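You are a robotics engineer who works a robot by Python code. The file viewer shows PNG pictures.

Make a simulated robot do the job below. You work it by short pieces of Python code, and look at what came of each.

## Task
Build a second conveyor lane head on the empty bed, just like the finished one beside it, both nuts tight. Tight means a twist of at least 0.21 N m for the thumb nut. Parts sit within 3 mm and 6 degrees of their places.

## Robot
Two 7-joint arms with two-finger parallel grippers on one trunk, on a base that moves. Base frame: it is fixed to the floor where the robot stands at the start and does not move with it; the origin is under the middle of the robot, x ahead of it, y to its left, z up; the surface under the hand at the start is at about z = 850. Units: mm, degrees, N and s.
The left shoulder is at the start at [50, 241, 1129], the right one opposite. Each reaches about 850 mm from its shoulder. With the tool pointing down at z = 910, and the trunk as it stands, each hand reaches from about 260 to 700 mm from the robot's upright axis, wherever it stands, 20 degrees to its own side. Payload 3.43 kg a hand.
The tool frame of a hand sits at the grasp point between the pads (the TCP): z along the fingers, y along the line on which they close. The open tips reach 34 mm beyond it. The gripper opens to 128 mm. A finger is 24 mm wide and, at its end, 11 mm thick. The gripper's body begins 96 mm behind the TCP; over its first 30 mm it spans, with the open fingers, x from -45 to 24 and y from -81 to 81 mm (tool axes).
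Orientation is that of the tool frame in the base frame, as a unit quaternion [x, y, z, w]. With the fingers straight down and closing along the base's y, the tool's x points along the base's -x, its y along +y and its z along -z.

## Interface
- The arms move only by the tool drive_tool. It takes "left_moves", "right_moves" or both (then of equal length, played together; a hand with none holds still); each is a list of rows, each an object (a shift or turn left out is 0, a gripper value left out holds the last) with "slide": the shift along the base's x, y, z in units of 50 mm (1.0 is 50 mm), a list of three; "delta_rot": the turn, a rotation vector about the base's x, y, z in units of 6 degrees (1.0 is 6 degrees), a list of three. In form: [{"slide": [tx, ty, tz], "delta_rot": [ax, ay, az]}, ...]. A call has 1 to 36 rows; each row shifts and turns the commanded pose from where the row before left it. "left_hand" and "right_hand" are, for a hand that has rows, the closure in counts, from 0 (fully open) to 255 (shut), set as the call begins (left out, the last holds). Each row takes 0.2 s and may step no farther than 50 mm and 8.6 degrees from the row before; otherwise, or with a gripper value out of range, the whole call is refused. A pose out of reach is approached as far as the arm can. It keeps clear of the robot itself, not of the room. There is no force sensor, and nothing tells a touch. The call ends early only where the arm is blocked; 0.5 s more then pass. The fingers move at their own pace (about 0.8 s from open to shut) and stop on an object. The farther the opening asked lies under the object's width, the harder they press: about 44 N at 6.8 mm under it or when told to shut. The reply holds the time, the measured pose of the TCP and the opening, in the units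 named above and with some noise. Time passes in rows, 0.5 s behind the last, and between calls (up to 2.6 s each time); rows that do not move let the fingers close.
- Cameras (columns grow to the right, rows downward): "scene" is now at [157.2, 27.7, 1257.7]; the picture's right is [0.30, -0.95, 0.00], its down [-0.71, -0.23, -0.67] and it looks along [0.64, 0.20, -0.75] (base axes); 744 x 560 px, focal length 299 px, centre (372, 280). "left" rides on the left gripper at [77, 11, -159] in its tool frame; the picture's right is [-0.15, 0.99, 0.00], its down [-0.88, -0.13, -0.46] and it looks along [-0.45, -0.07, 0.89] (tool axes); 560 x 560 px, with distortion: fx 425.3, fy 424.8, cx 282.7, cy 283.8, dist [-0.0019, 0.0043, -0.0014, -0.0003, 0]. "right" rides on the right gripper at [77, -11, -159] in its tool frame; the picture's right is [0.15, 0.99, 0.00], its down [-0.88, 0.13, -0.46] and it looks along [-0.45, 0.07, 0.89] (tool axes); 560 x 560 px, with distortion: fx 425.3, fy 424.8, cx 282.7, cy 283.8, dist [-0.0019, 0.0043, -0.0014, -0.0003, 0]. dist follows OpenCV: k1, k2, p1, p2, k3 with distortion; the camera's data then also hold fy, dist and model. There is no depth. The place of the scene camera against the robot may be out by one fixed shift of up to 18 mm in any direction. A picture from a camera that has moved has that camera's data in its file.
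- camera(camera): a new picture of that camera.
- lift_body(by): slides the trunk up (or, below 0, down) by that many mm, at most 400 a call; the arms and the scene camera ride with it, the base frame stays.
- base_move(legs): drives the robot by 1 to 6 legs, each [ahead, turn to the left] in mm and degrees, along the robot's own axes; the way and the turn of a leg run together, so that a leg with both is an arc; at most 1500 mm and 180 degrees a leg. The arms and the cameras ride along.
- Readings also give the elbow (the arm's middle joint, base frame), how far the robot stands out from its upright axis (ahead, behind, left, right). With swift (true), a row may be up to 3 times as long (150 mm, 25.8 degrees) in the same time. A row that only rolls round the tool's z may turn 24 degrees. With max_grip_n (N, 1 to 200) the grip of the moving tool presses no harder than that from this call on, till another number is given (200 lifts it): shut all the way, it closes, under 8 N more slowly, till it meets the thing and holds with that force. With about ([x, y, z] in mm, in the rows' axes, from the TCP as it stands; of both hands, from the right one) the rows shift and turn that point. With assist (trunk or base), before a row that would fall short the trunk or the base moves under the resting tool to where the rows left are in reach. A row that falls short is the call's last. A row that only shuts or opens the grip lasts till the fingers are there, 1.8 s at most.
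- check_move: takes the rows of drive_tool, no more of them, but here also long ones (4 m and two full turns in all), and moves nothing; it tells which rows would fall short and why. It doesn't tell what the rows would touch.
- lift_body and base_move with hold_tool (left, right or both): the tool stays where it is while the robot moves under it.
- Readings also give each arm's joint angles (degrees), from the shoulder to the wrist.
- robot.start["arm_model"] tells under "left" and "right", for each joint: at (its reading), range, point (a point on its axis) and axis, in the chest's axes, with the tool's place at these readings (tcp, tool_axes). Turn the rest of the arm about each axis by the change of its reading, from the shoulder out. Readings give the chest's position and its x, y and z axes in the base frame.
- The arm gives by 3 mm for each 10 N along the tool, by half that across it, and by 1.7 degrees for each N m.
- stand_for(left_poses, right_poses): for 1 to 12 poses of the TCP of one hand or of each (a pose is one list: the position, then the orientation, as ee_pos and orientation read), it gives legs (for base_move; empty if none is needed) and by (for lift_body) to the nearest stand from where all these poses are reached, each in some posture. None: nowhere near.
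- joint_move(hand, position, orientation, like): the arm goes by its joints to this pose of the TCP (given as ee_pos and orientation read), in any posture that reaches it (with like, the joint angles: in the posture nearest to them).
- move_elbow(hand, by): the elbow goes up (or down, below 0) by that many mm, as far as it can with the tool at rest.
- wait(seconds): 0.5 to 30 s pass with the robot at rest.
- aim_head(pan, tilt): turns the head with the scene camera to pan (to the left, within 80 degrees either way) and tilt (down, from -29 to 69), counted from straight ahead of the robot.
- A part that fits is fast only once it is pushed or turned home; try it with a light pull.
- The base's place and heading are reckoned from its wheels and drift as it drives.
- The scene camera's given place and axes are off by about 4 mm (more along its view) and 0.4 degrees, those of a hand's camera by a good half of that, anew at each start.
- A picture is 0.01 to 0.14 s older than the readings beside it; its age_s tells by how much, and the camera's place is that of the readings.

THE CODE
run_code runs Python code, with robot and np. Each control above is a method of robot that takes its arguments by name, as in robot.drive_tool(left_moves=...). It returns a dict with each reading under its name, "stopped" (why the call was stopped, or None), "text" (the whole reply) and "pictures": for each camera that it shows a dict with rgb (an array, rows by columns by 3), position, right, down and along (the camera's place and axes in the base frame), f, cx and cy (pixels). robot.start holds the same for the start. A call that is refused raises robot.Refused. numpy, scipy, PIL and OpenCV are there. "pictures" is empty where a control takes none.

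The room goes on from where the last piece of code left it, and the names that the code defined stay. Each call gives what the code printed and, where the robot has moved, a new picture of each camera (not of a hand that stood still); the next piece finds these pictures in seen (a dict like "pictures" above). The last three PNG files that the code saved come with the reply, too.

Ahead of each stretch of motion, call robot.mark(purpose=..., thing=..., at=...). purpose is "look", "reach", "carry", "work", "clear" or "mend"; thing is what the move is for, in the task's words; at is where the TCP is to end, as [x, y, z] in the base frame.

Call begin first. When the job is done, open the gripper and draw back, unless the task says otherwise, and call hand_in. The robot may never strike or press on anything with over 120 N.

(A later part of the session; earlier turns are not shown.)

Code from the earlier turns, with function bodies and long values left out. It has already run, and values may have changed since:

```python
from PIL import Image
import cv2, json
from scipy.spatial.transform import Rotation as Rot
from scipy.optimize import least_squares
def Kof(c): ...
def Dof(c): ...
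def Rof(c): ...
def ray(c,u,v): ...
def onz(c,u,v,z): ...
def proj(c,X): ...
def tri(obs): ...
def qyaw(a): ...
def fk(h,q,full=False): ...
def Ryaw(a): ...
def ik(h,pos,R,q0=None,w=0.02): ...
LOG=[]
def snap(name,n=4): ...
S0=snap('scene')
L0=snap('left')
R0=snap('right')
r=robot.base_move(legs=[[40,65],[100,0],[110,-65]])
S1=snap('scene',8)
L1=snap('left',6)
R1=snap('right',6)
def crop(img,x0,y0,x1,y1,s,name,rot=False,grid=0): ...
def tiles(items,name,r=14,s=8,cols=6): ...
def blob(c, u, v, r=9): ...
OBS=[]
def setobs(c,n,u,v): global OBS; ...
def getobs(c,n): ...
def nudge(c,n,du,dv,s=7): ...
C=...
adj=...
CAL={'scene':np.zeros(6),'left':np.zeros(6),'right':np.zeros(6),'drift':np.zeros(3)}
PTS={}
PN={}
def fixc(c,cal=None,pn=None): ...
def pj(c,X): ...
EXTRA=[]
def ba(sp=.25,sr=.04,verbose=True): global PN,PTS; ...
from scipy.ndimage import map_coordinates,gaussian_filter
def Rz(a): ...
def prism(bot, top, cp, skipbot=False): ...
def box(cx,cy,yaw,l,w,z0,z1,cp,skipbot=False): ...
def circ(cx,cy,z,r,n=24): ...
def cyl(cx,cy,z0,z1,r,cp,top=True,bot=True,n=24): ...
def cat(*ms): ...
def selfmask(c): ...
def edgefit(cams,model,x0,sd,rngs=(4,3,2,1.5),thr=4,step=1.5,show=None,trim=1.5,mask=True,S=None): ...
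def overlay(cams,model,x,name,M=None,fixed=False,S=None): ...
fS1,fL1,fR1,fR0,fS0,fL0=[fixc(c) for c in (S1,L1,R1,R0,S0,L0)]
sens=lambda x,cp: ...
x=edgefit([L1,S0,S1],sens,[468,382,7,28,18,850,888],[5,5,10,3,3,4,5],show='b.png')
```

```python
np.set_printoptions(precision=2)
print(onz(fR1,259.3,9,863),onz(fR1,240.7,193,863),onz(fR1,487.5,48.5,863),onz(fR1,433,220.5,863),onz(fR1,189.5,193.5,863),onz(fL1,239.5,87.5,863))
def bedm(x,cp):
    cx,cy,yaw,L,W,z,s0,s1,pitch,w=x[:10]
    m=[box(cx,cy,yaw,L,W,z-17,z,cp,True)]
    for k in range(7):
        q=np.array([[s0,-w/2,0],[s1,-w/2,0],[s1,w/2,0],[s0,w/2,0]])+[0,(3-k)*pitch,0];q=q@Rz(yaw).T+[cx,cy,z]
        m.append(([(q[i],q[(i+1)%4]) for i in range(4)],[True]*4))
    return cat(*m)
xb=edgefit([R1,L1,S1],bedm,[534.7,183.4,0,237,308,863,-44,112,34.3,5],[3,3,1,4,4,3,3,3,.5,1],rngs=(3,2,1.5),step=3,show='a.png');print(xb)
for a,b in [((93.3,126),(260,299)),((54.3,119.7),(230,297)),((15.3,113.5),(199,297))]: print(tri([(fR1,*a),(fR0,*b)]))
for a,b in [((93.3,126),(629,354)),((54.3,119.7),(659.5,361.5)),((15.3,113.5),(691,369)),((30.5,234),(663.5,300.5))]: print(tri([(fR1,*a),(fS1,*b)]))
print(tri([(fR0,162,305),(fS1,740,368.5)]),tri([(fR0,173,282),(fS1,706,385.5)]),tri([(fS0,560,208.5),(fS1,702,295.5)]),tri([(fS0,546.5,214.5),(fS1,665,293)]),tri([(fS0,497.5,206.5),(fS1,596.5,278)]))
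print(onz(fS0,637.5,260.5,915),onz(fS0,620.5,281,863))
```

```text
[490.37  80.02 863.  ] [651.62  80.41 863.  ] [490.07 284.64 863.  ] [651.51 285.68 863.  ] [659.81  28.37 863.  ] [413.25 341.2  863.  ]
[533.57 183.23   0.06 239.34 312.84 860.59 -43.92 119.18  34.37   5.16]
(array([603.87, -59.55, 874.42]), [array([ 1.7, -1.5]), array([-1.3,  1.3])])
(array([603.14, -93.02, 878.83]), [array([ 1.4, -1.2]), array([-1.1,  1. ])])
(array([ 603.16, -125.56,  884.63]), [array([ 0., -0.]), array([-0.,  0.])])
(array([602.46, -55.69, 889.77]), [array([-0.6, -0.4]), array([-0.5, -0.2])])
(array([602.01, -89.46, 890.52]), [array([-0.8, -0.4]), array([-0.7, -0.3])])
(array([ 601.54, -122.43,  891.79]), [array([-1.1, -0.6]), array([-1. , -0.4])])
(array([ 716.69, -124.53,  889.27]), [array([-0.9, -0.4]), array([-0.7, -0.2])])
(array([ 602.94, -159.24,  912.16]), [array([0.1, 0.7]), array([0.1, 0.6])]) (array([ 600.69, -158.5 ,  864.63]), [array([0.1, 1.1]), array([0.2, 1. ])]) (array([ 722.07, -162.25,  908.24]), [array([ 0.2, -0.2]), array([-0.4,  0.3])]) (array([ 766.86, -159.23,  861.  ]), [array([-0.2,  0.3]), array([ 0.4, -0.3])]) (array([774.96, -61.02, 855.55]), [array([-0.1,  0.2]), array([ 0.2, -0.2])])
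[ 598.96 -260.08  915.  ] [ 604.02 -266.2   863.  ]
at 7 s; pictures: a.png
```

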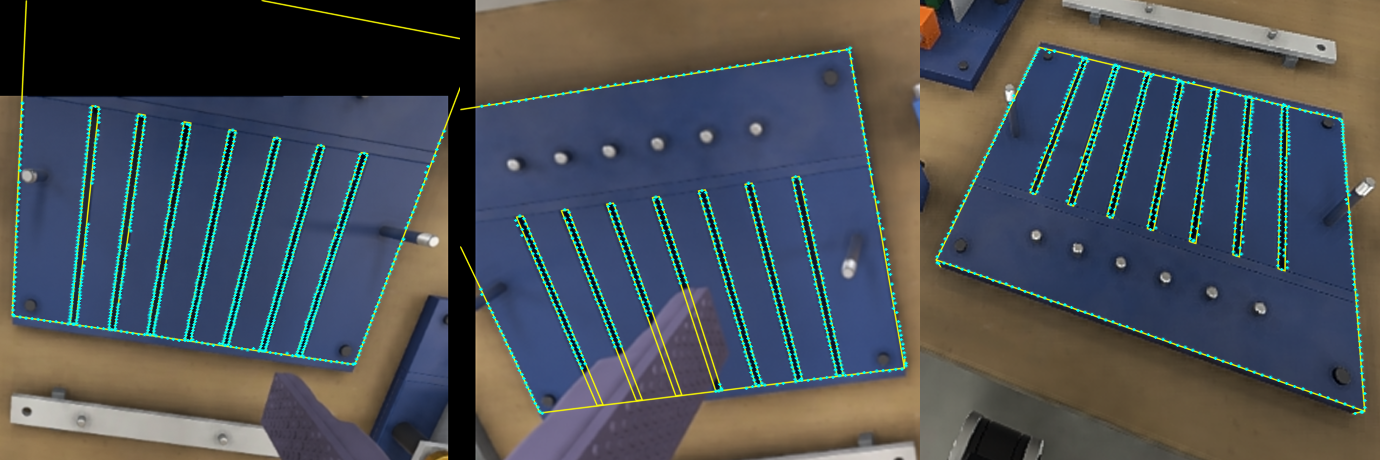

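```python
def plate(x0,y,yaw,L,t,zb,zt,ramp,ze,cp):
    # x0,y: front end; profile above zb
    pr=np.array([[0,zb],[L,zb],[L,ze],[L-ramp,zt],[0,zt]])
    A=np.c_[pr[:,0],np.full(5,-t/2),pr[:,1]]@Rz(yaw).T+[x0,y,0];B=np.c_[pr[:,0],np.full(5,t/2),pr[:,1]]@Rz(yaw).T+[x0,y,0]
    E,V=prism(A,B,cp)
    return E,V
def rackm(x,cp): return cat(*[plate(x[0],x[1]-k*x[2],0,x[3],4,x[4],x[5] if k<3 else x[6],45,x[4]+1,cp) for k in range(7)])
overlay([S1,R1,S0],rackm,[602,-56,34.3,162,861,889,911],'a.png',S=520)
dx,dy=600-428.7,405.6-42.2
def refm(x,cp):
    m=[plate(490.5+dx,183.3+dy+(3-k)*34.35,0,161.5,4,861,889 if k in(1,2,5) else 911,45,862,cp) for k in range(7)]
    m+=[box(452.8+dx,183.3+dy+(2.5-k)*34.35,0,26,18,861,897,cp) for k in range(6)]
    m+=[box(540+dx,183.5+dy,0,24,300,913,919,cp)]
    m+=[box(540+dx,y+dy,0,20,20,919,935,cp) for y in(235,98.2)]
    return cat(*m)
overlay([S1],refm,[0],'b.png',S=1200)
```

```text
at 7 s; pictures: a.png, b.png
```

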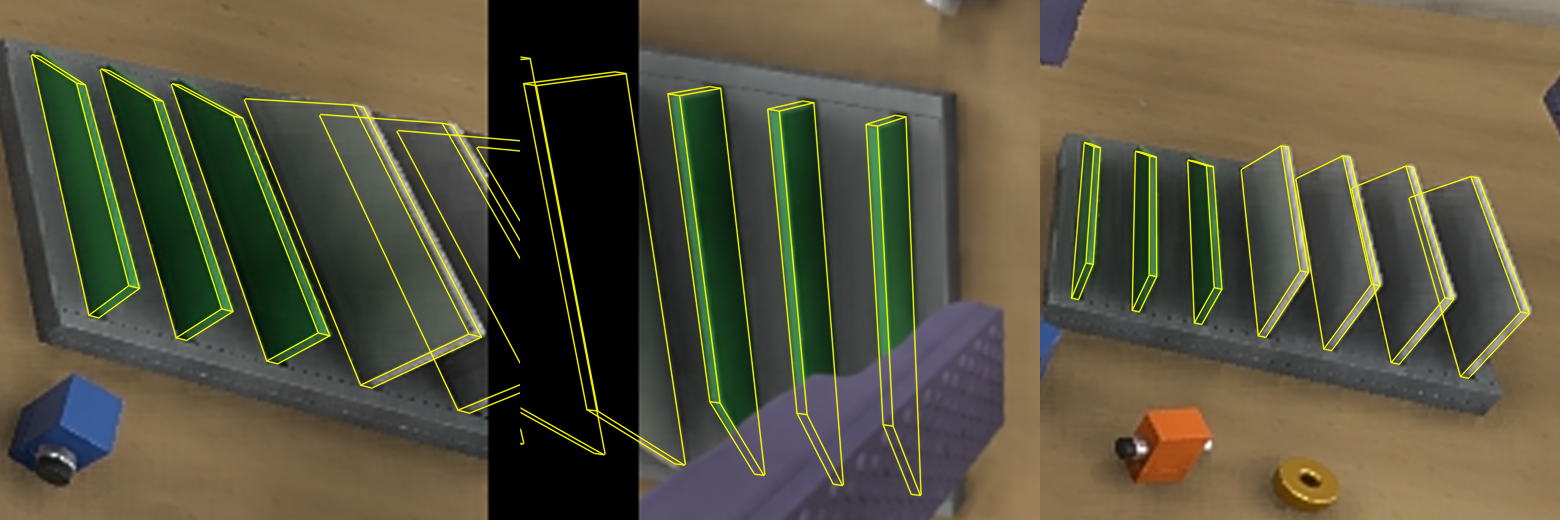

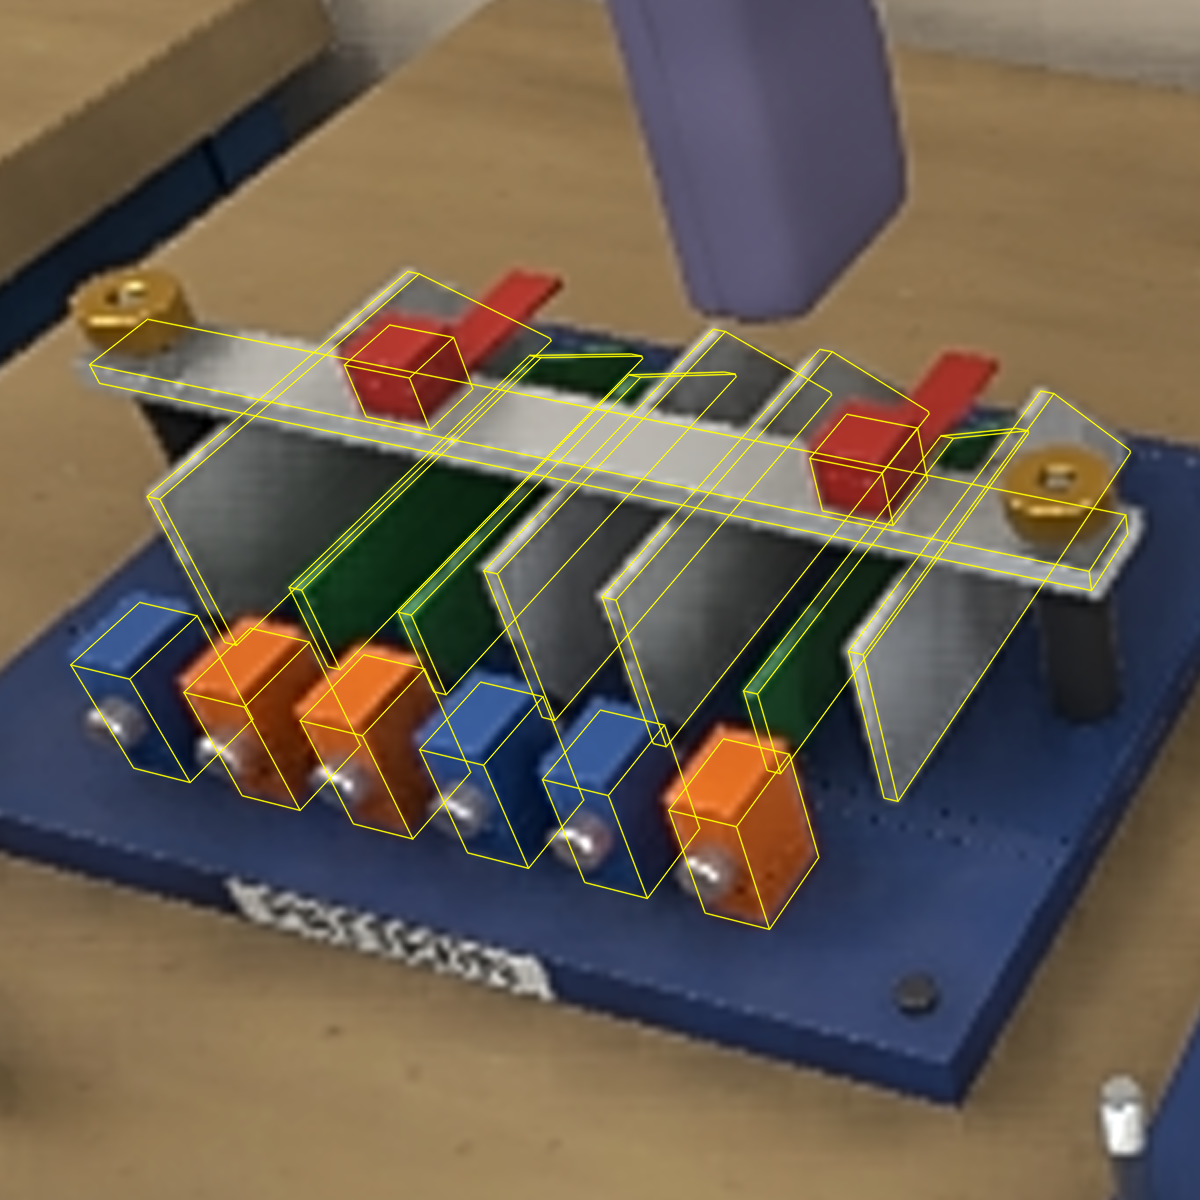

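```python
PAIRS={'left':[],'right':[]};LAST={}
def logr(r):
    for h in('left','right'):
        if h+'_ee_pos' in r:
            LAST[h]=dict(p=np.array(r[h+'_ee_pos']),R=Rot.from_quat(r[h+'_orientation']).as_matrix(),o=r[h+'_opening'],q=np.array(r[h+'_joint angles']))
            if h in r.get('pictures',{}):
                c=r['pictures'][h];Rc=Rof(c);Rt=LAST[h]['R']
                PAIRS[h].append((Rc.T@(LAST[h]['p']-c['position']),Rc.T@Rt))
    if 'chest position' in r: LAST['chest']=np.array(r['chest position'])
logr(robot.start)
r_={k:v for k,v in r.items()};r_['pictures']={'left':L1,'right':R1};logr(r_)
def mount(h):
    return np.mean([p[0] for p in PAIRS[h]],0),Rot.from_matrix([p[1] for p in PAIRS[h]]).mean().as_matrix()
def tcp(c):
    t,M=mount(c['name']);Rc=Rof(c);return np.array(c['position'])+Rc@t,Rc@M
def ang(R):
    # yaw, and tilt (rotvec xy) relative to straight down
    D=R@Ryaw(0).T;y=np.degrees(np.arctan2(D[1,0]-D[0,1],D[0,0]+D[1,1]));return np.r_[np.degrees(Rot.from_matrix(D@Rz(-y)).as_rotvec())[:2],y]
CMD={}
for h,c in(('left',L1),('right',R1)):
    p,R=tcp(c);CMD[h]=np.r_[p,ang(R)];print(h,CMD[h],mount(h)[0])
def Rpose(P): return Rot.from_rotvec(np.radians([P[3],P[4],0])).as_matrix()@Ryaw(P[5])
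def plan(P0,W,v=32,w=8.0,blend=25,vend=None,n=None):
    # flowing path through waypoints (x,y,z,tx,ty,yaw); rows of at most v mm and w degrees
    Q=[np.array(P0,float)]+[np.array(a,float) for a in W];pts=[Q[0]]
    for i in range(1,len(Q)-1):
        a=Q[i]-Q[i-1];b=Q[i+1]-Q[i];la=max(np.linalg.norm(a[:3]),1e-6);lb=max(np.linalg.norm(b[:3]),1e-6)
        A=Q[i]-a*min(blend/la,.5);B=Q[i]+b*min(blend/lb,.5)
        pts+=[(1-t)**2*A+2*t*(1-t)*Q[i]+t*t*B for t in np.linspace(0,1,12)]
    pts=np.array(pts+[Q[-1]]);d=np.diff(pts,axis=0)
    s=np.r_[0,np.cumsum(np.maximum(np.linalg.norm(d[:,:3],axis=1)/v,np.linalg.norm(d[:,3:],axis=1)/w)+1e-9)]
    N=n or max(1,int(np.ceil(s[-1]+(1.2 if s[-1]>1 else 0))))
    wt=np.ones(N)
    if N>2: wt[0]=.6;wt[-1]=.3;wt[-2]=.75 if N>3 else 1
    if s[-1]/wt.sum()>1.05 and n is None: return plan(P0,W,v,w,blend,vend,N+1)
    u=np.r_[0,np.cumsum(wt)]/wt.sum()*s[-1]
    return np.array([np.interp(u,s,pts[:,k]) for k in range(6)]).T
def rows(T):
    return [dict(slide=((b[:3]-a[:3])/50).tolist(),delta_rot=(np.degrees(Rot.from_matrix(Rpose(b)@Rpose(a).T).as_rotvec())/6).tolist()) for a,b in zip(T[:-1],T[1:])]
def cnt(mm): return int(np.clip(round(255*(1-mm/128.)),0,255))
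def P6(x,y,z,yaw=0,tx=0,ty=0): return np.array([x,y,z,tx,ty,yaw],float)
def run(T,hand={},force=None,quiet=False):
    N=max(len(t) for t in T.values())-1;kw={}
    for h,t in T.items():
        rr=rows(t);rr+=[dict(slide=[0,0,0],delta_rot=[0,0,0])]*(N-len(rr));kw[h+'_moves']=rr
        if hand.get(h) is not None: kw[h+'_hand']=hand[h]
    if force: kw['max_grip_n']=force
    for i in range(0,N,36):
        r=robot.drive_tool(**{k:(v[i:i+36] if k.endswith('moves') else v) for k,v in kw.items()});logr(r)
        if r['stopped']: print('STOPPED',r['stopped'],r['text']);break
    for h,t in T.items():
        CMD[h]=t[-1].copy()
        if h in r['pictures']:
            c=dict(r['pictures'][h]);c['name']=h;p,R=tcp(c)
        else: p,R=LAST[h]['p'],LAST[h]['R']
        a=ang(R);a[2]+=360*np.round((CMD[h][5]-a[2])/360);LAST[h]['m']=np.r_[p,a]
        if not quiet: print(h,'t',r['time_s'],'cmd',CMD[h],'err',LAST[h]['m']-CMD[h],'open',LAST[h]['o'],'q',np.round(LAST[h]['q']).astype(int).tolist())
    extra=[l for l in r['text'].split('\n') if l.split(':')[0] not in r and l.strip()]
    if extra:print(extra)
    LAST['r']=r;return r
def go(h,*W,hand=None,force=None,quiet=False,**k): return run({h:plan(CMD[h],W,**k)},{h:hand},force,quiet)
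def chk(h,*W):
    T=np.array([CMD[h]]+list(W));out=[]
    for a,b in zip(T[:-1],T[1:]):
        n=int(abs(b[5]-a[5])//90)+1;out+=rows(np.linspace(a,b,n+1))
    print(robot.check_move(**{h+'_moves':out})['text'])
chk('right',P6(672,-56,960),P6(672,-56,900),P6(672,-56,960),P6(560,252,960),P6(560,252,900),P6(560,252,990),P6(665,-262,990),P6(665,-262,920),P6(665,-262,1000),P6(553,286,1000),P6(553,286,920))
chk('left',P6(519,632,1000),P6(519,632,905),P6(519,632,1030),P6(540,321,1030),P6(540,321,920),P6(540,321,1000),P6(400,551,1000),P6(400,551,905),P6(400,551,1030),P6(540,45,1030),P6(540,45,920))
```

```text
left [ 476.11  378.13 1181.09   -0.04    0.      0.34] [  0.01  -4.17 176.67]
right [ 605.74  115.94 1136.      0.09    0.06    0.19] [  0.51  -2.74 176.6 ]
every row is in reach
left hand would fall short: row 10, 11 (row 10: the arm would meet the other arm; short by 105.0 mm and 0.0 degrees; another posture of the arm reaches the last pose; with assist the robot looks for a place from which the rows are in reach)
at 7 s; pictures: scene
```

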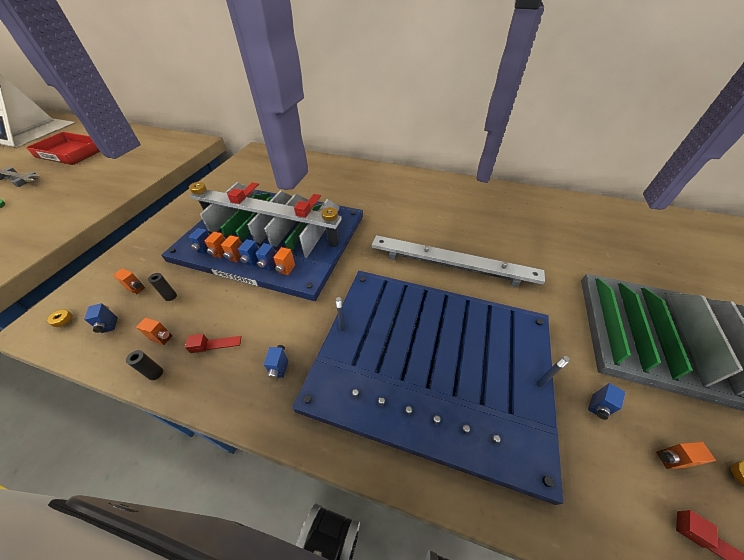

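```python
robot.mark(purpose='reach',thing='first green plate in the rack',at=[672,-56,965])
r=run({'right':plan(CMD['right'],[P6(660,-40,1020),P6(672,-56,965)],blend=60),'left':plan(CMD['left'],[P6(519,620,1090),P6(519,632,1040)],blend=60)},{'right':cnt(20),'left':cnt(40)})
R2=snap('right');L2=snap('left');S2=snap('scene')
```

```text
right t 9.6 cmd [672. -56. 965.   0.   0.   0.] err [-0.5   2.4  -1.1   0.23  0.    0.11] open 19.6 q [102, 42, -95, 90, -81, 93, -132]
left t 9.6 cmd [ 519.  632. 1040.    0.    0.    0.] err [-1.3  -1.5   0.9  -0.11 -0.11  0.  ] open 40.2 q [141, 84, -117, 106, 101, -112, 22]
at 10 s; pictures: scene, right, left
```

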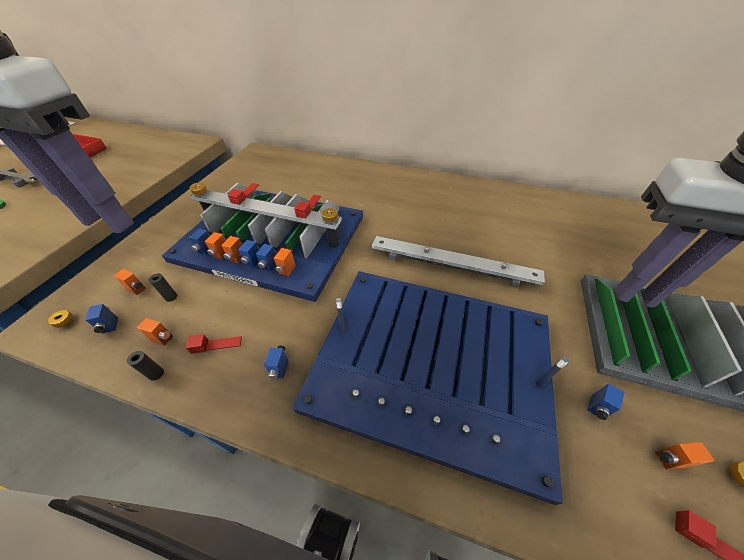

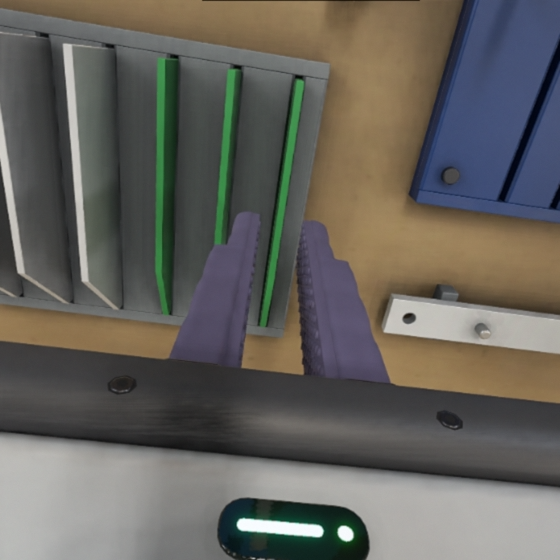

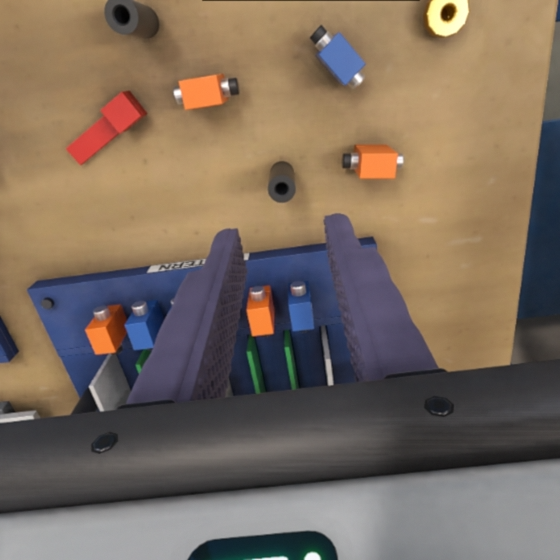

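```python
for c in LOG:c.setdefault('stand',1)
def pred(c,n): return pj(fixc(c),PTS[n])[0]
it=[(R2,*pred(R2,n),n) for n in('sBR','hR','qR')]+[(L2,*pred(L2,n),n) for n in('rFR','sp1','sp2','nutL')]+[(S2,*pred(S2,n),n) for n in('sFL','p0','p5')]
tiles(it,'a.png',r=18,s=8,cols=5)
crop(R2,120,40,360,350,4,'b.png',grid=20)
print(S2['position']-S1['position'])
```

```text
[ 0.2 -0.4  1.4]
at 10 s; pictures: a.png, b.png
```

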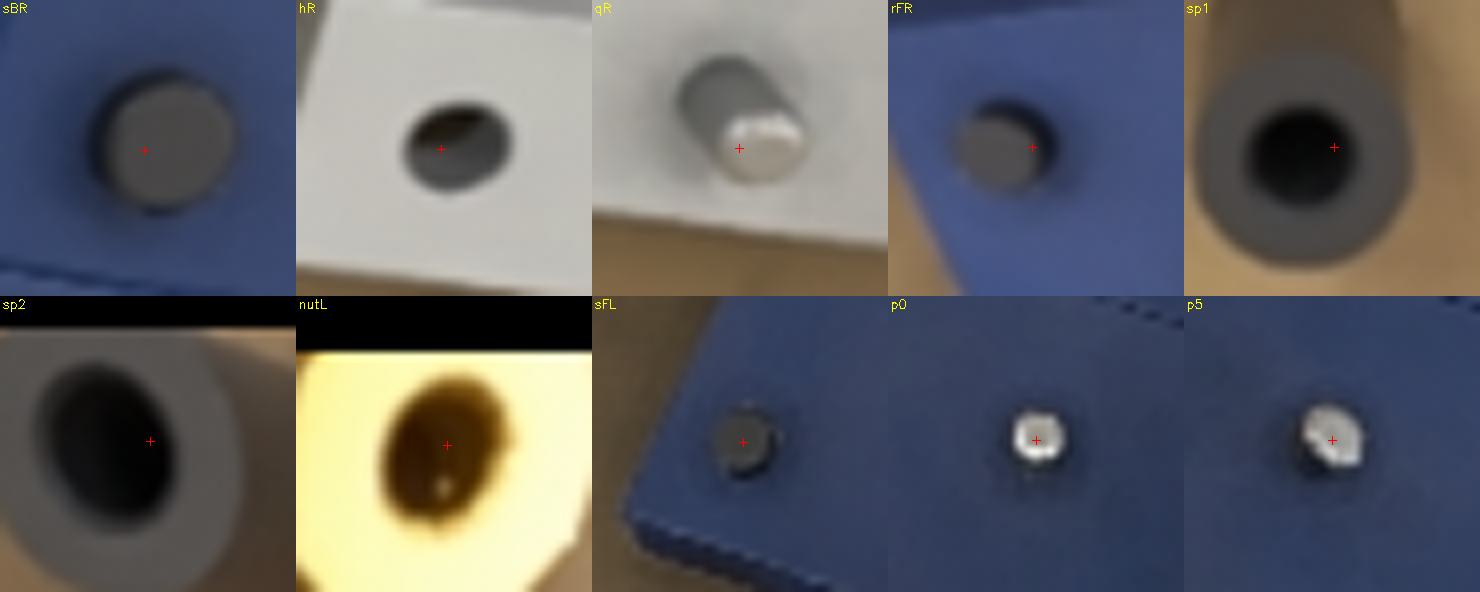

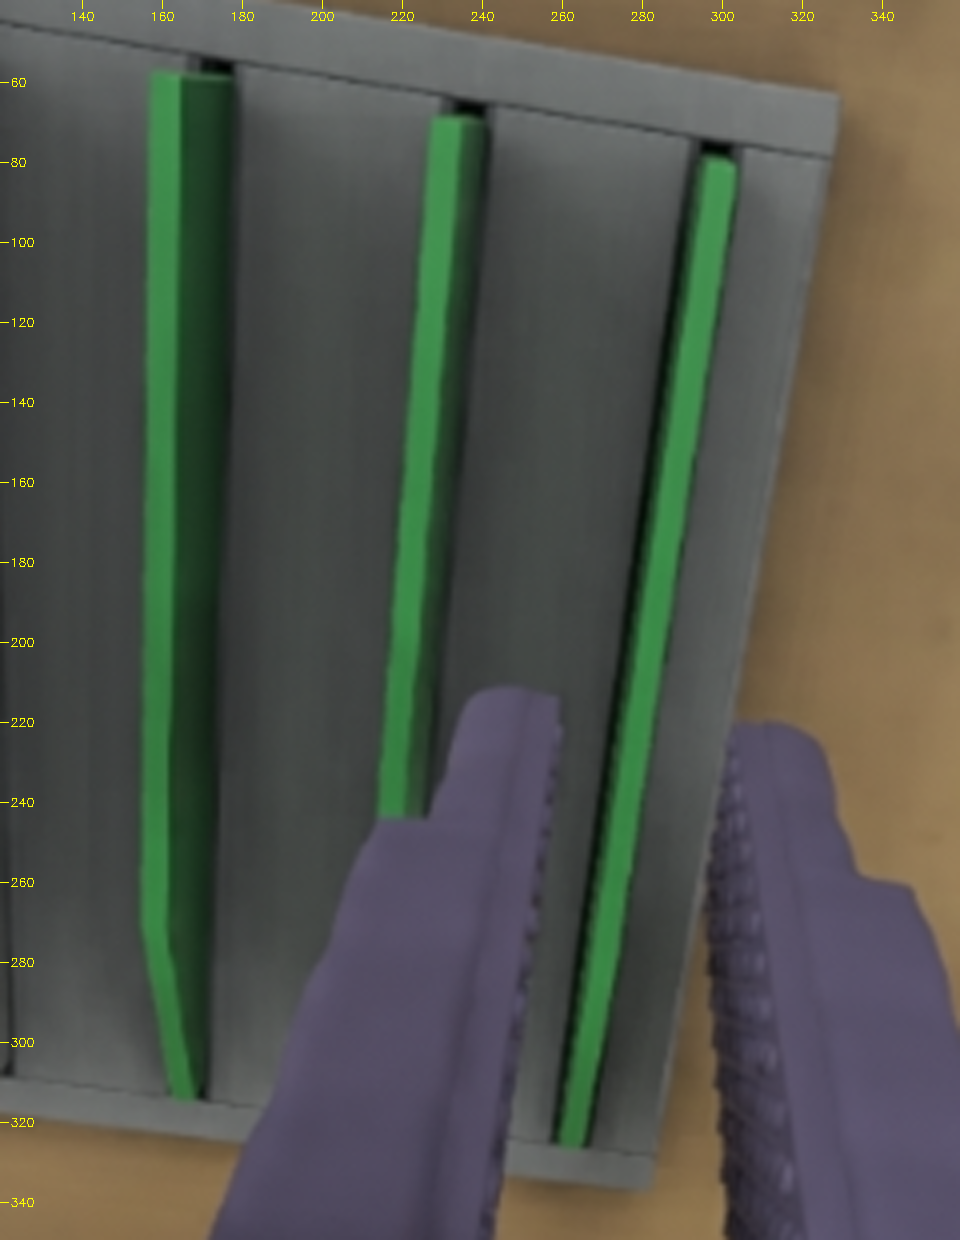

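```python
def fromtile(it,k,X,Y,r,s,cols):
    c,u,v,n=it[k];W=(2*r+1)*s;X-=(k%cols)*W;Y-=(k//cols)*W
    return int(round(u))-r+(X+.5)/s-.5,int(round(v))-r+(Y+.5)/s-.5
for k,(X,Y) in enumerate([(163,142),(457,146),(765,156),(1007,147),(1301,156),(104,449),(446,451)]):
    setobs(it[k][0],it[k][3],*fromtile(it,k,X,Y,18,8,5))
def toolpt(c,p):
    P_,R_=tcp(c);return P_+R_@np.array(p,float)
it=[]
for c,o in((R1,128),(R2,19.6),(L1,128.1),(L2,40.2)):
    for sg in(-1,1):
        for xx in (12,-12):
            if xx==12 or o>100: it.append((c,*pj(fixc(c),toolpt(c,[xx,sg*o/2,34]))[0],'%d %d %d'%(c['id'],sg,xx)))
tiles(it,'a.png',r=14,s=10,cols=4)
```

```text
at 10 s; pictures: a.png
```

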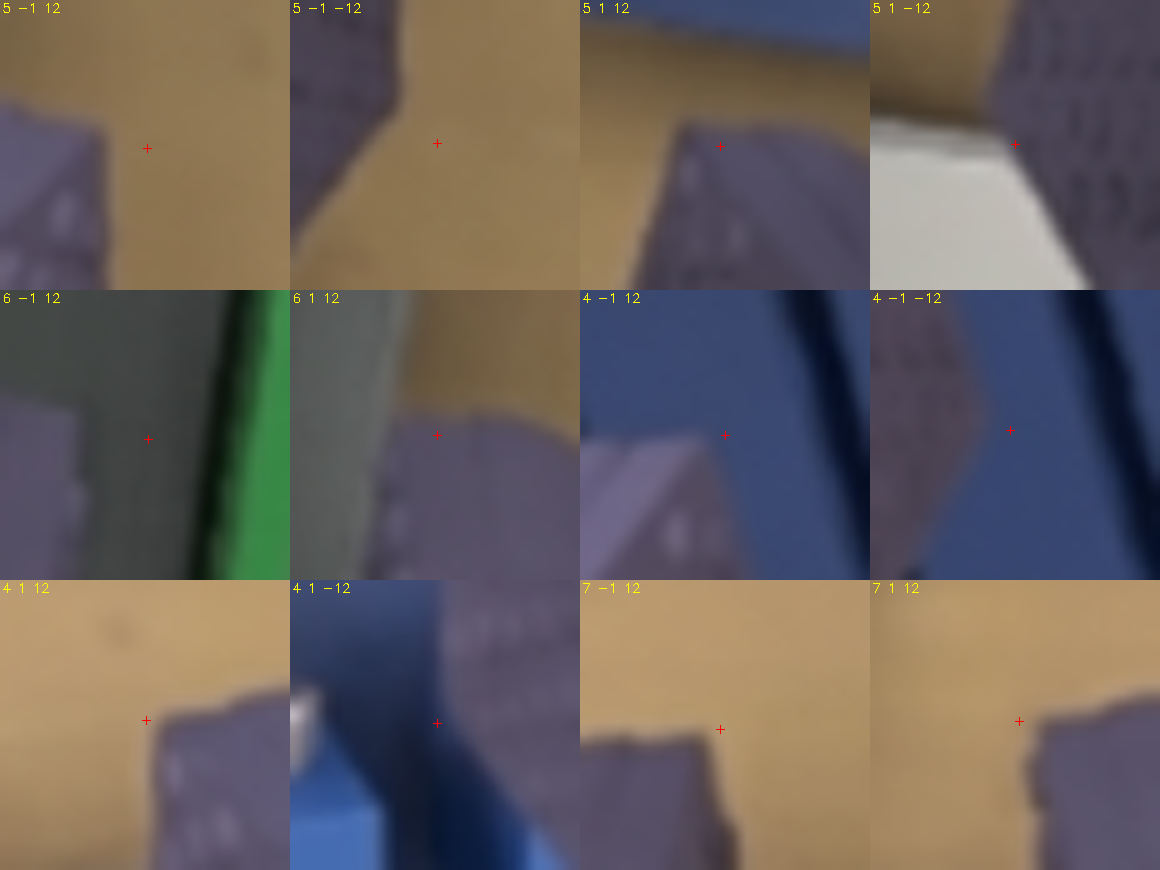

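```python
FO=[]
pk=[(105,128),(401,108),(680,121),(987,104),(80,408),(398,417),(705,433),(990,418),(160,716),(440,706),(708,733),(1038,719)]
for k,(X,Y) in enumerate(pk):
    c=it[k][0];_,sg,xx=map(int,it[k][3].split());o={5:128,6:19.6,4:128.1,7:40.2}[c['id']]
    FO.append((c,np.array([xx,sg*(o/2+.7),34]),fromtile(it,k,X,Y,14,10,4)))
_TP={}
def fing(cal,pt):
    res=[]
    for k,(c,p,uv) in enumerate(FO):
        res.append((pj(fixc(c,cal,np.zeros(6)),_TP[k])[0]-uv)/1.5)
    return np.array(res)
EXTRA[:]=[fing]
def recal(**k):
    for i,(c,p,uv) in enumerate(FO):_TP[i]=toolpt(c,p)
    for c in LOG:c.setdefault('stand',1)
    ba(**k)
recal();print(fing(CAL,PTS)*1.5)
```

```text
0 scene 23 rms 0.17 [-0.19, 0.04, -0.1, 0.01, -0.05, 0.01] []
1 left 12 rms 0.13 [0.16, 0.05, 0.08, -0.01, 0.04, -0.01] []
2 right 8 rms 0.12 [-0.3, -0.03, 0.08, 0.0, -0.07, -0.01] []
3 scene 23 rms 0.24 [0.19, -0.04, 0.11, -0.01, 0.05, -0.01] [('rnR', [0.0, 1.2])]
4 left 15 rms 0.15 [-0.15, -0.02, -0.01, 0.0, -0.04, 0.02] []
5 right 8 rms 0.21 [0.27, -0.04, -0.1, 0.01, 0.06, 0.01] []
6 right 3 rms 0.15 [0.01, 0.02, 0.03, -0.0, -0.0, -0.0] []
7 left 4 rms 0.19 [0.02, 0.01, -0.09, -0.01, -0.0, -0.01] []
scene [-7.09, 3.45, 9.05, -0.55, -0.3, 0.09] +- [0.72, 0.85, 0.8, 0.09, 0.08, 0.06]
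left [-0.46, -1.49, -0.95, -0.32, -0.0, -0.04] +- [0.41, 0.48, 0.8, 0.09, 0.07, 0.06]
right [2.71, 3.36, -1.75, 0.04, -0.06, 0.21] +- [0.51, 0.5, 0.8, 0.11, 0.1, 0.07]
drift [4.64, -1.01, -0.13] +- [0.47, 0.62, 0.06]
hL [739.15 321.77 871.51] [0.88 0.56 1.03]
hR [739.02  48.09 871.47] [0.67 0.47 1.01]
nutL [426.57 754.69 864.46] [0.68 0.75 1.11]
nutR [ 505.29 -171.28  864.51] [0.81 0.73 1.11]
p0 [453.12 269.88 875.6 ] [0.52 0.43 0.9 ]
p1 [453.17 235.85 875.6 ] [0.52 0.43 0.9 ]
p2 [453.25 201.67 875.58] [0.51 0.44 0.9 ]
p3 [453.31 167.55 875.59] [0.52 0.44 0.89]
p4 [453.27 133.53 875.66] [0.52 0.45 0.89]
p5 [453.19  99.59 875.63] [0.53 0.46 0.89]
qL [738.52 235.85 879.92] [0.72 0.49 0.98]
qR [739.74 100.33 879.98] [0.64 0.48 0.96]
rBR [808.98 404.99 870.43] [1.37 0.89 0.88]
rFL [598.61 684.32 870.41] [1.03 1.27 0.88]
rFR [599.24 405.21 870.47] [0.56 0.46 0.86]
rnR [709.34 407.99 939.73] [0.77 0.59 1.1 ]
sBL [639.54 325.14 870.43] [0.6  0.47 0.87]
sBR [639.76  44.86 870.35] [0.52 0.41 0.86]
sFL [429.17 325.02 870.4 ] [0.51 0.45 0.87]
sFR [429.38  44.21 870.49] [0.54 0.49 0.87]
sp1 [518.34 628.75 899.59] [0.58 0.5  0.9 ]
sp2 [401.05 549.02 899.55] [0.54 0.45 0.89]
stL [539.56 321.96 938.96] [0.49 0.4  0.86]
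stR [539.96  47.46 938.94] [0.5  0.41 0.87]
[[-0.03 -0.65]
 [-0.43  0.64]
 [ 0.77  0.31]
 [-0.12  1.6 ]
 [ 0.61  0.39]
 [ 0.34 -0.47]
 [ 0.31 -0.53]
 [ 0.4   0.36]
 [-0.73 -0.36]
 [ 0.23  0.84]
 [-0.15 -0.85]
 [-0.62 -0.5 ]]
at 10 s; pictures: none, as the robot has not moved
```

```python
def bedm(x,cp):
    cx,cy,yaw,L,W,z,s0,s1,pitch,w,xo=x[:11]
    m=[box(cx+xo,cy,yaw,L,W,z-15,z,cp,True)]
    for k in range(7):
        q=np.array([[s0,-w/2,0],[s1,-w/2,0],[s1,w/2,0],[s0,w/2,0]])+[0,(3-k)*pitch,0];q=q@Rz(yaw).T+[cx,cy,z]
        m.append(([(q[i],q[(i+1)%4]) for i in range(4)],[True]*4))
    return cat(*m)
xb=edgefit([R1,L1,R2],bedm,[534.5,184.7,0,245,310,866,-44.5,117,34.05,5.2,2],[.01,3,1,4,4,3,3,3,.5,1,2],rngs=(3,2,1.5),step=3,show='a.png');print(xb)
def rackm(x,cp):
    m=[]
    for k in range(5):
        E,V=plate(x[0],x[1]-k*x[2],x[10],x[3],x[7],x[4],x[5] if k<3 else x[6],x[8],x[4]+x[9],cp);m.append((E,V))
    return cat(*m)
xr=edgefit([R2,R1,R0],rackm,[601,-53.5,34.05,160,866,893,915,4,45,.5,0],[3,3,.3,3,3,3,3,.5,3,1,.5],rngs=(4,3,2,1.5),step=3,show='b.png',S=520);print(xr)
overlay([R2],rackm,xr,'c.png',S=1200)
```

```text
[534.5  184.65   0.02 244.98 309.76 865.94 -44.97 116.86  34.04   5.     2.28]
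[602.24 -52.63  33.6  162.65 864.94 894.62 917.65   3.81  48.59   3.27   0.1 ]
at 10 s; pictures: a.png, b.png, c.png
```

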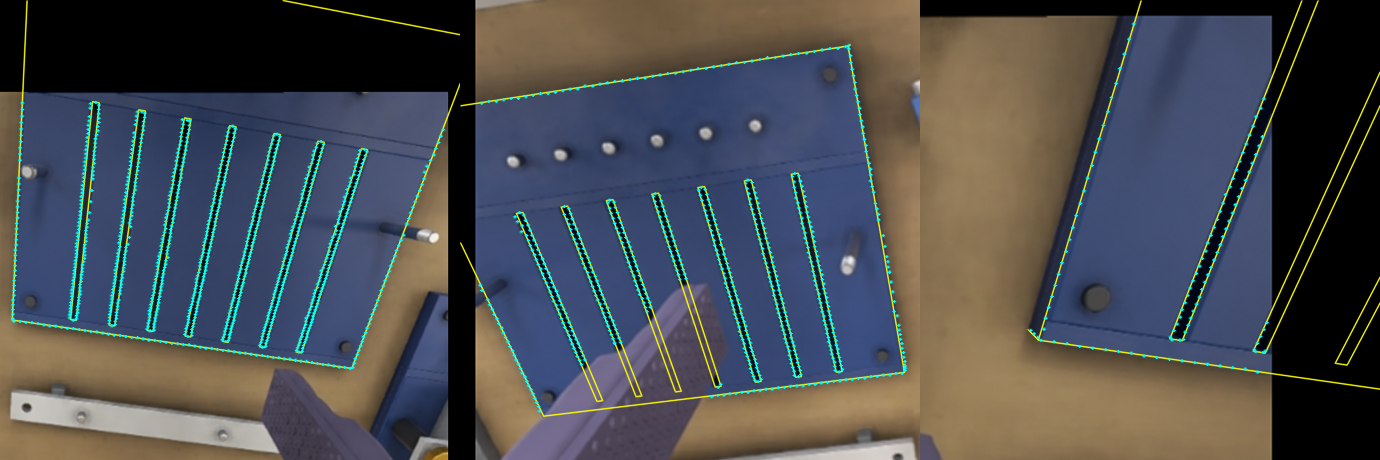

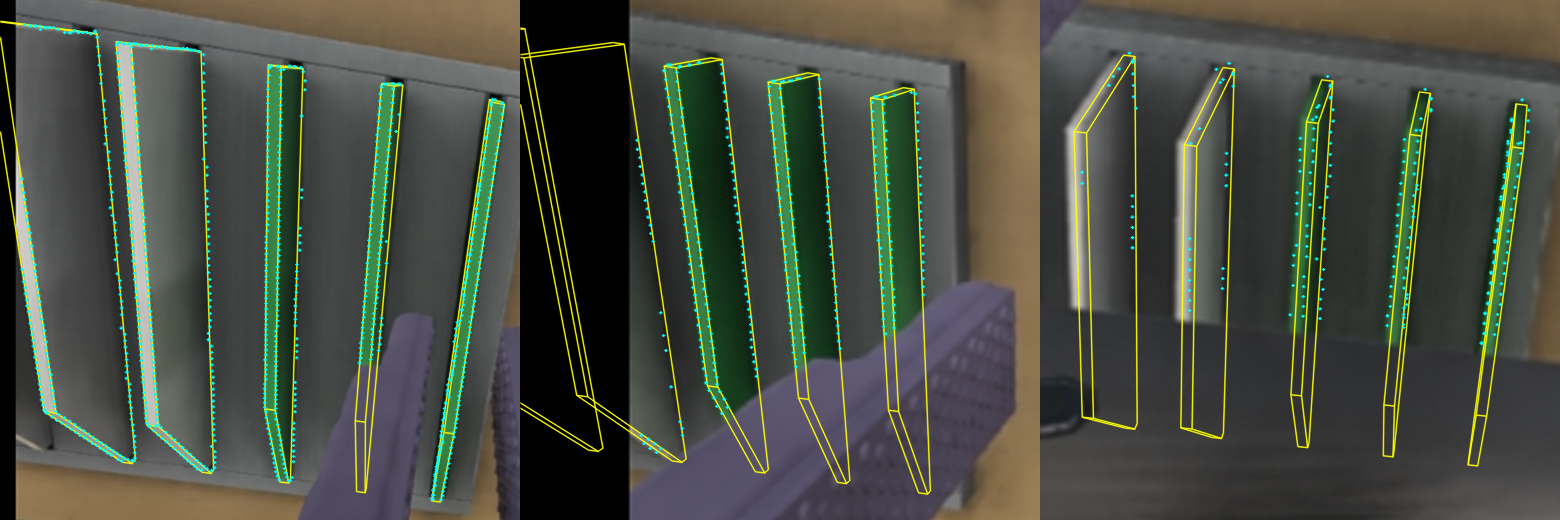

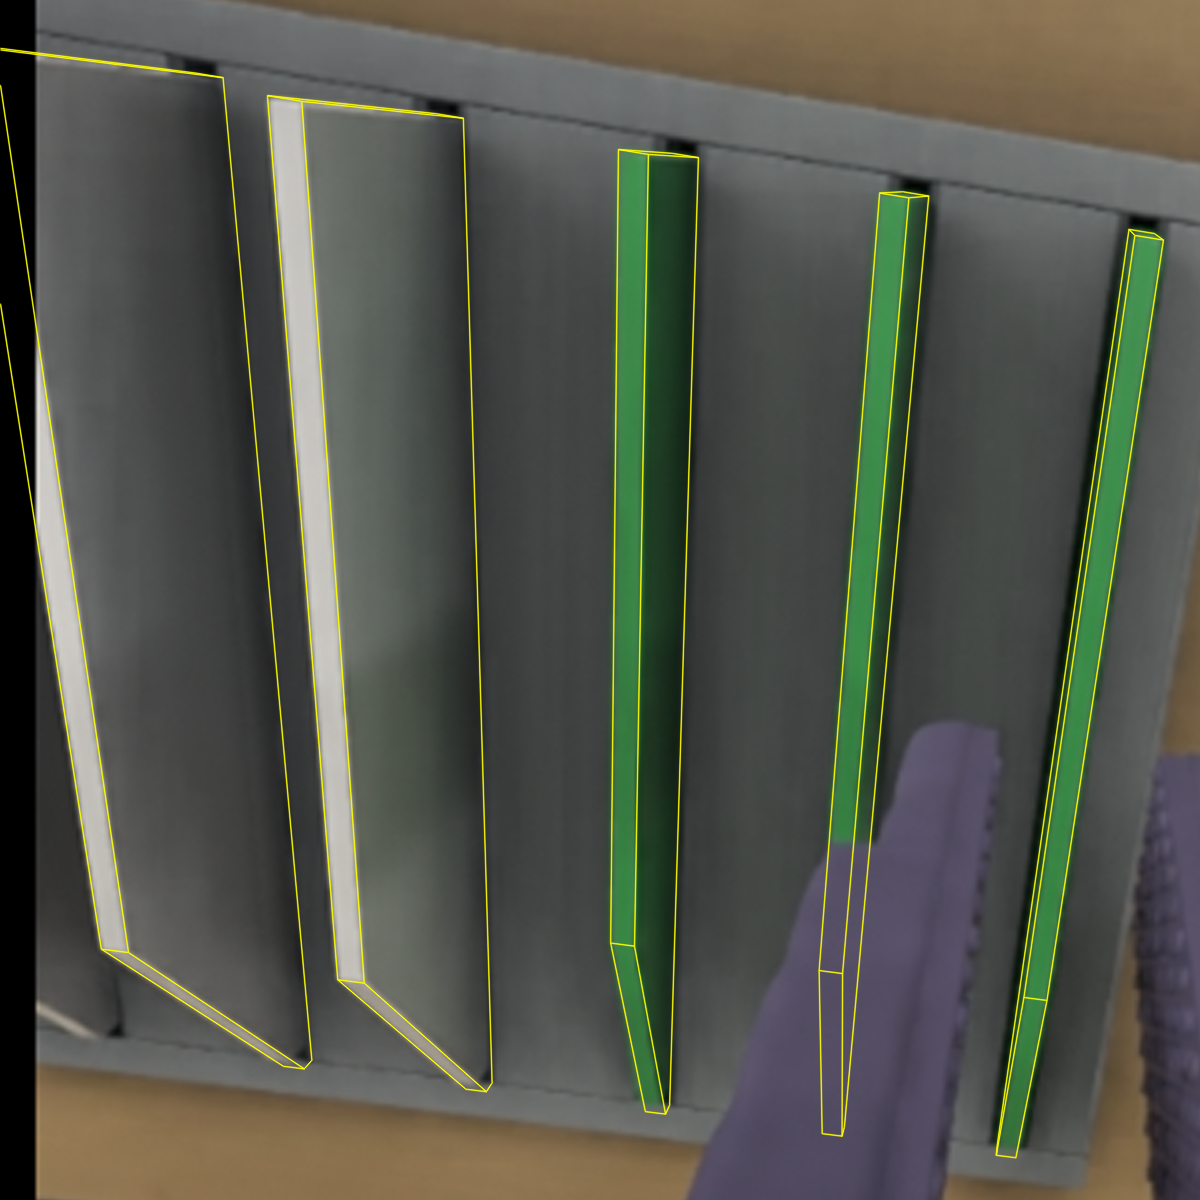

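```python
def rackb(x,cp):
    E,V=box(x[0],x[1],x[2],x[3],x[4],850,x[5],cp,True);return E,V
print(onz(fixc(R2),329,63,864),onz(fixc(R2),282.5,337,864),onz(fixc(R2),298.5,74.7,864),onz(fixc(R2),263,326,864))
xk=edgefit([R2,R1,S1,R0],rackb,[682,-155,0,181,236,864],[3,3,.5,4,6,3],rngs=(4,3,2,1.5),step=3,show='a.png');print(xk)
def rackm(x,cp):
    m=[]
    for k in range(5):
        E,V=plate(x[0],x[1]-k*x[2],x[10],x[3],x[7],x[4],x[5] if k<3 else x[6],x[8],x[4]+x[9],cp)
        V=[v and not(abs(a[2]-x[4])<1e-6 and abs(b[2]-x[4])<1e-6) for v,(a,b) in zip(V,E)];m.append((E,V))
    return cat(*m)
xr=edgefit([R2,R1,R0,S1],rackm,[602,-53,34.04,160,xk[5],892,915,4,45,.5,0],[3,3,.02,3,.1,3,3,.5,3,1,.5],rngs=(3,2,1.5),step=3,show='b.png',S=520);print(xr)
```

```text
[592.12 -37.24 864.  ] [772.67 -35.94 864.  ] [600.18 -52.68 864.  ] [765.25 -51.34 864.  ]
[ 682.21 -152.56    0.14  179.62  231.69  866.22]
[602.27 -52.52  34.   162.18 866.23 894.02 915.31   3.83  46.87   1.53   0.14]
at 10 s; pictures: a.png, b.png
```

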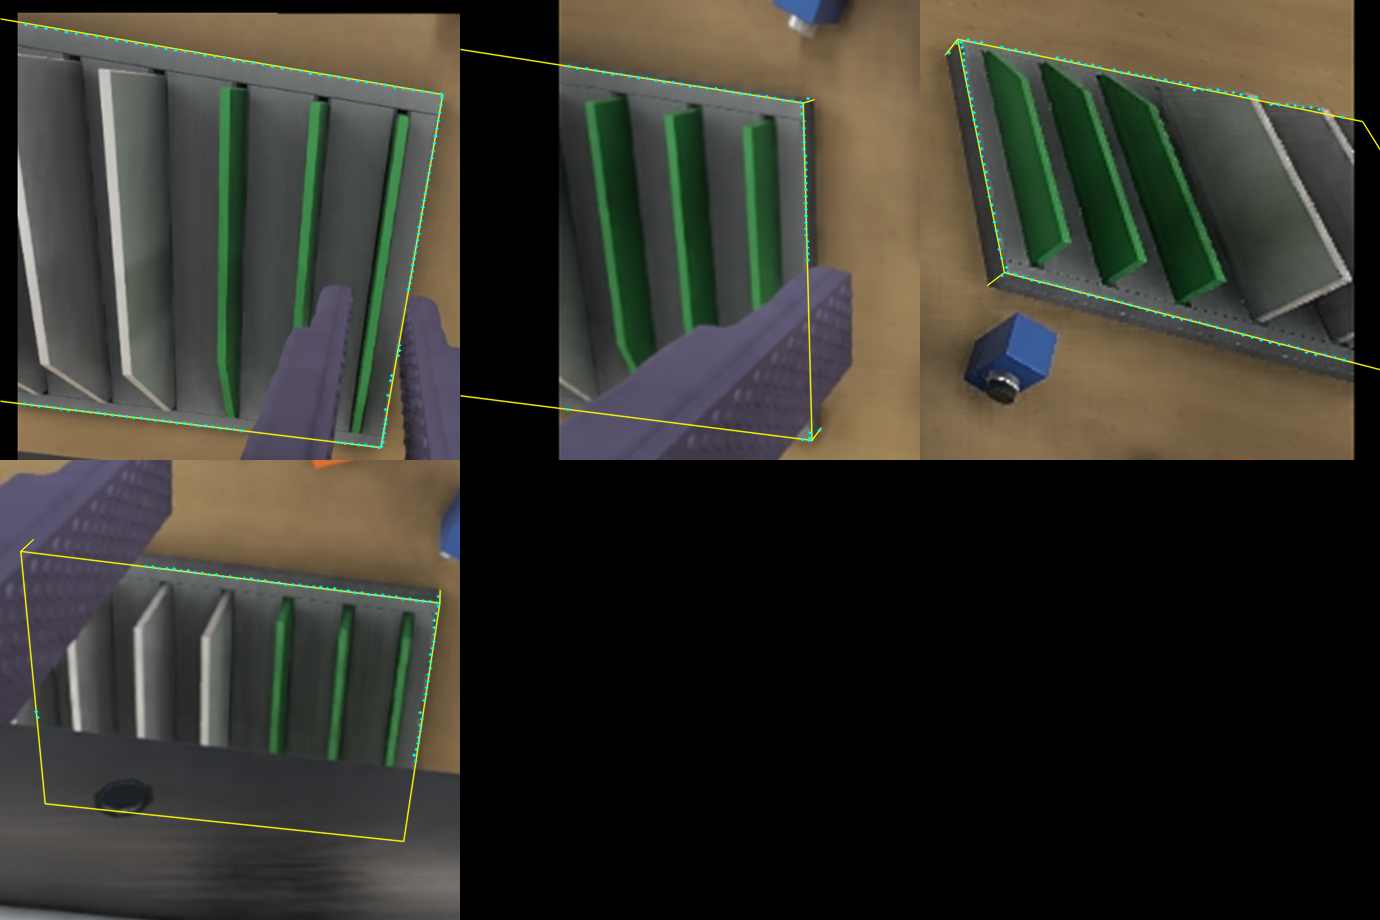

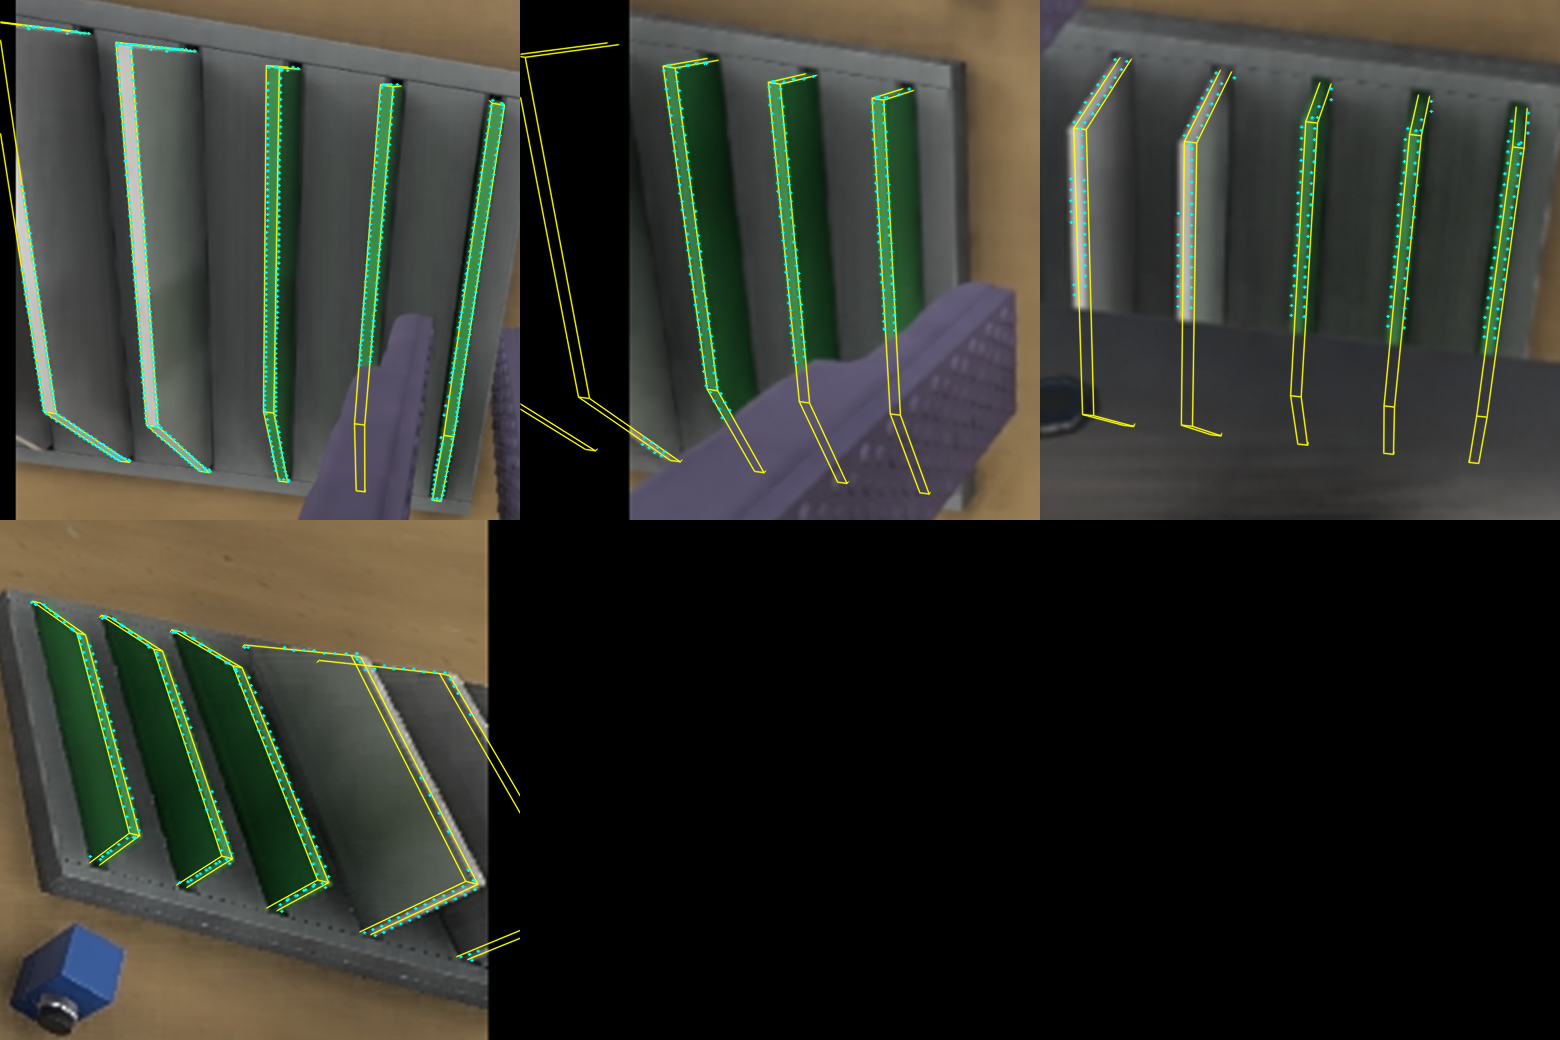

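```python
def sync(h): CMD[h]=LAST[h]['m'].copy()
def grip(h,c=255,force=None): return run({h:np.array([CMD[h],CMD[h]])},{h:c},force)
sync('right');sync('left')
robot.mark(purpose='reach',thing='first green plate in the rack',at=[672,-52.4,905])
go('right',P6(672,-52.35,905,.1),v=25)
R3=snap('right');print(tcp(R3)[0],ang(tcp(R3)[1]))
```

```text
right t 10.8 cmd [672.   -52.35 905.     0.     0.     0.1 ] err [-0.5  -0.25  0.7   0.11 -0.11 -0.1 ] open 19.6 q [98, 42, -99, 92, -84, 86, -131]
[671.19 -53.89 906.9 ] [ 0.04 -0.1   0.13]
at 11 s; pictures: scene, right
```

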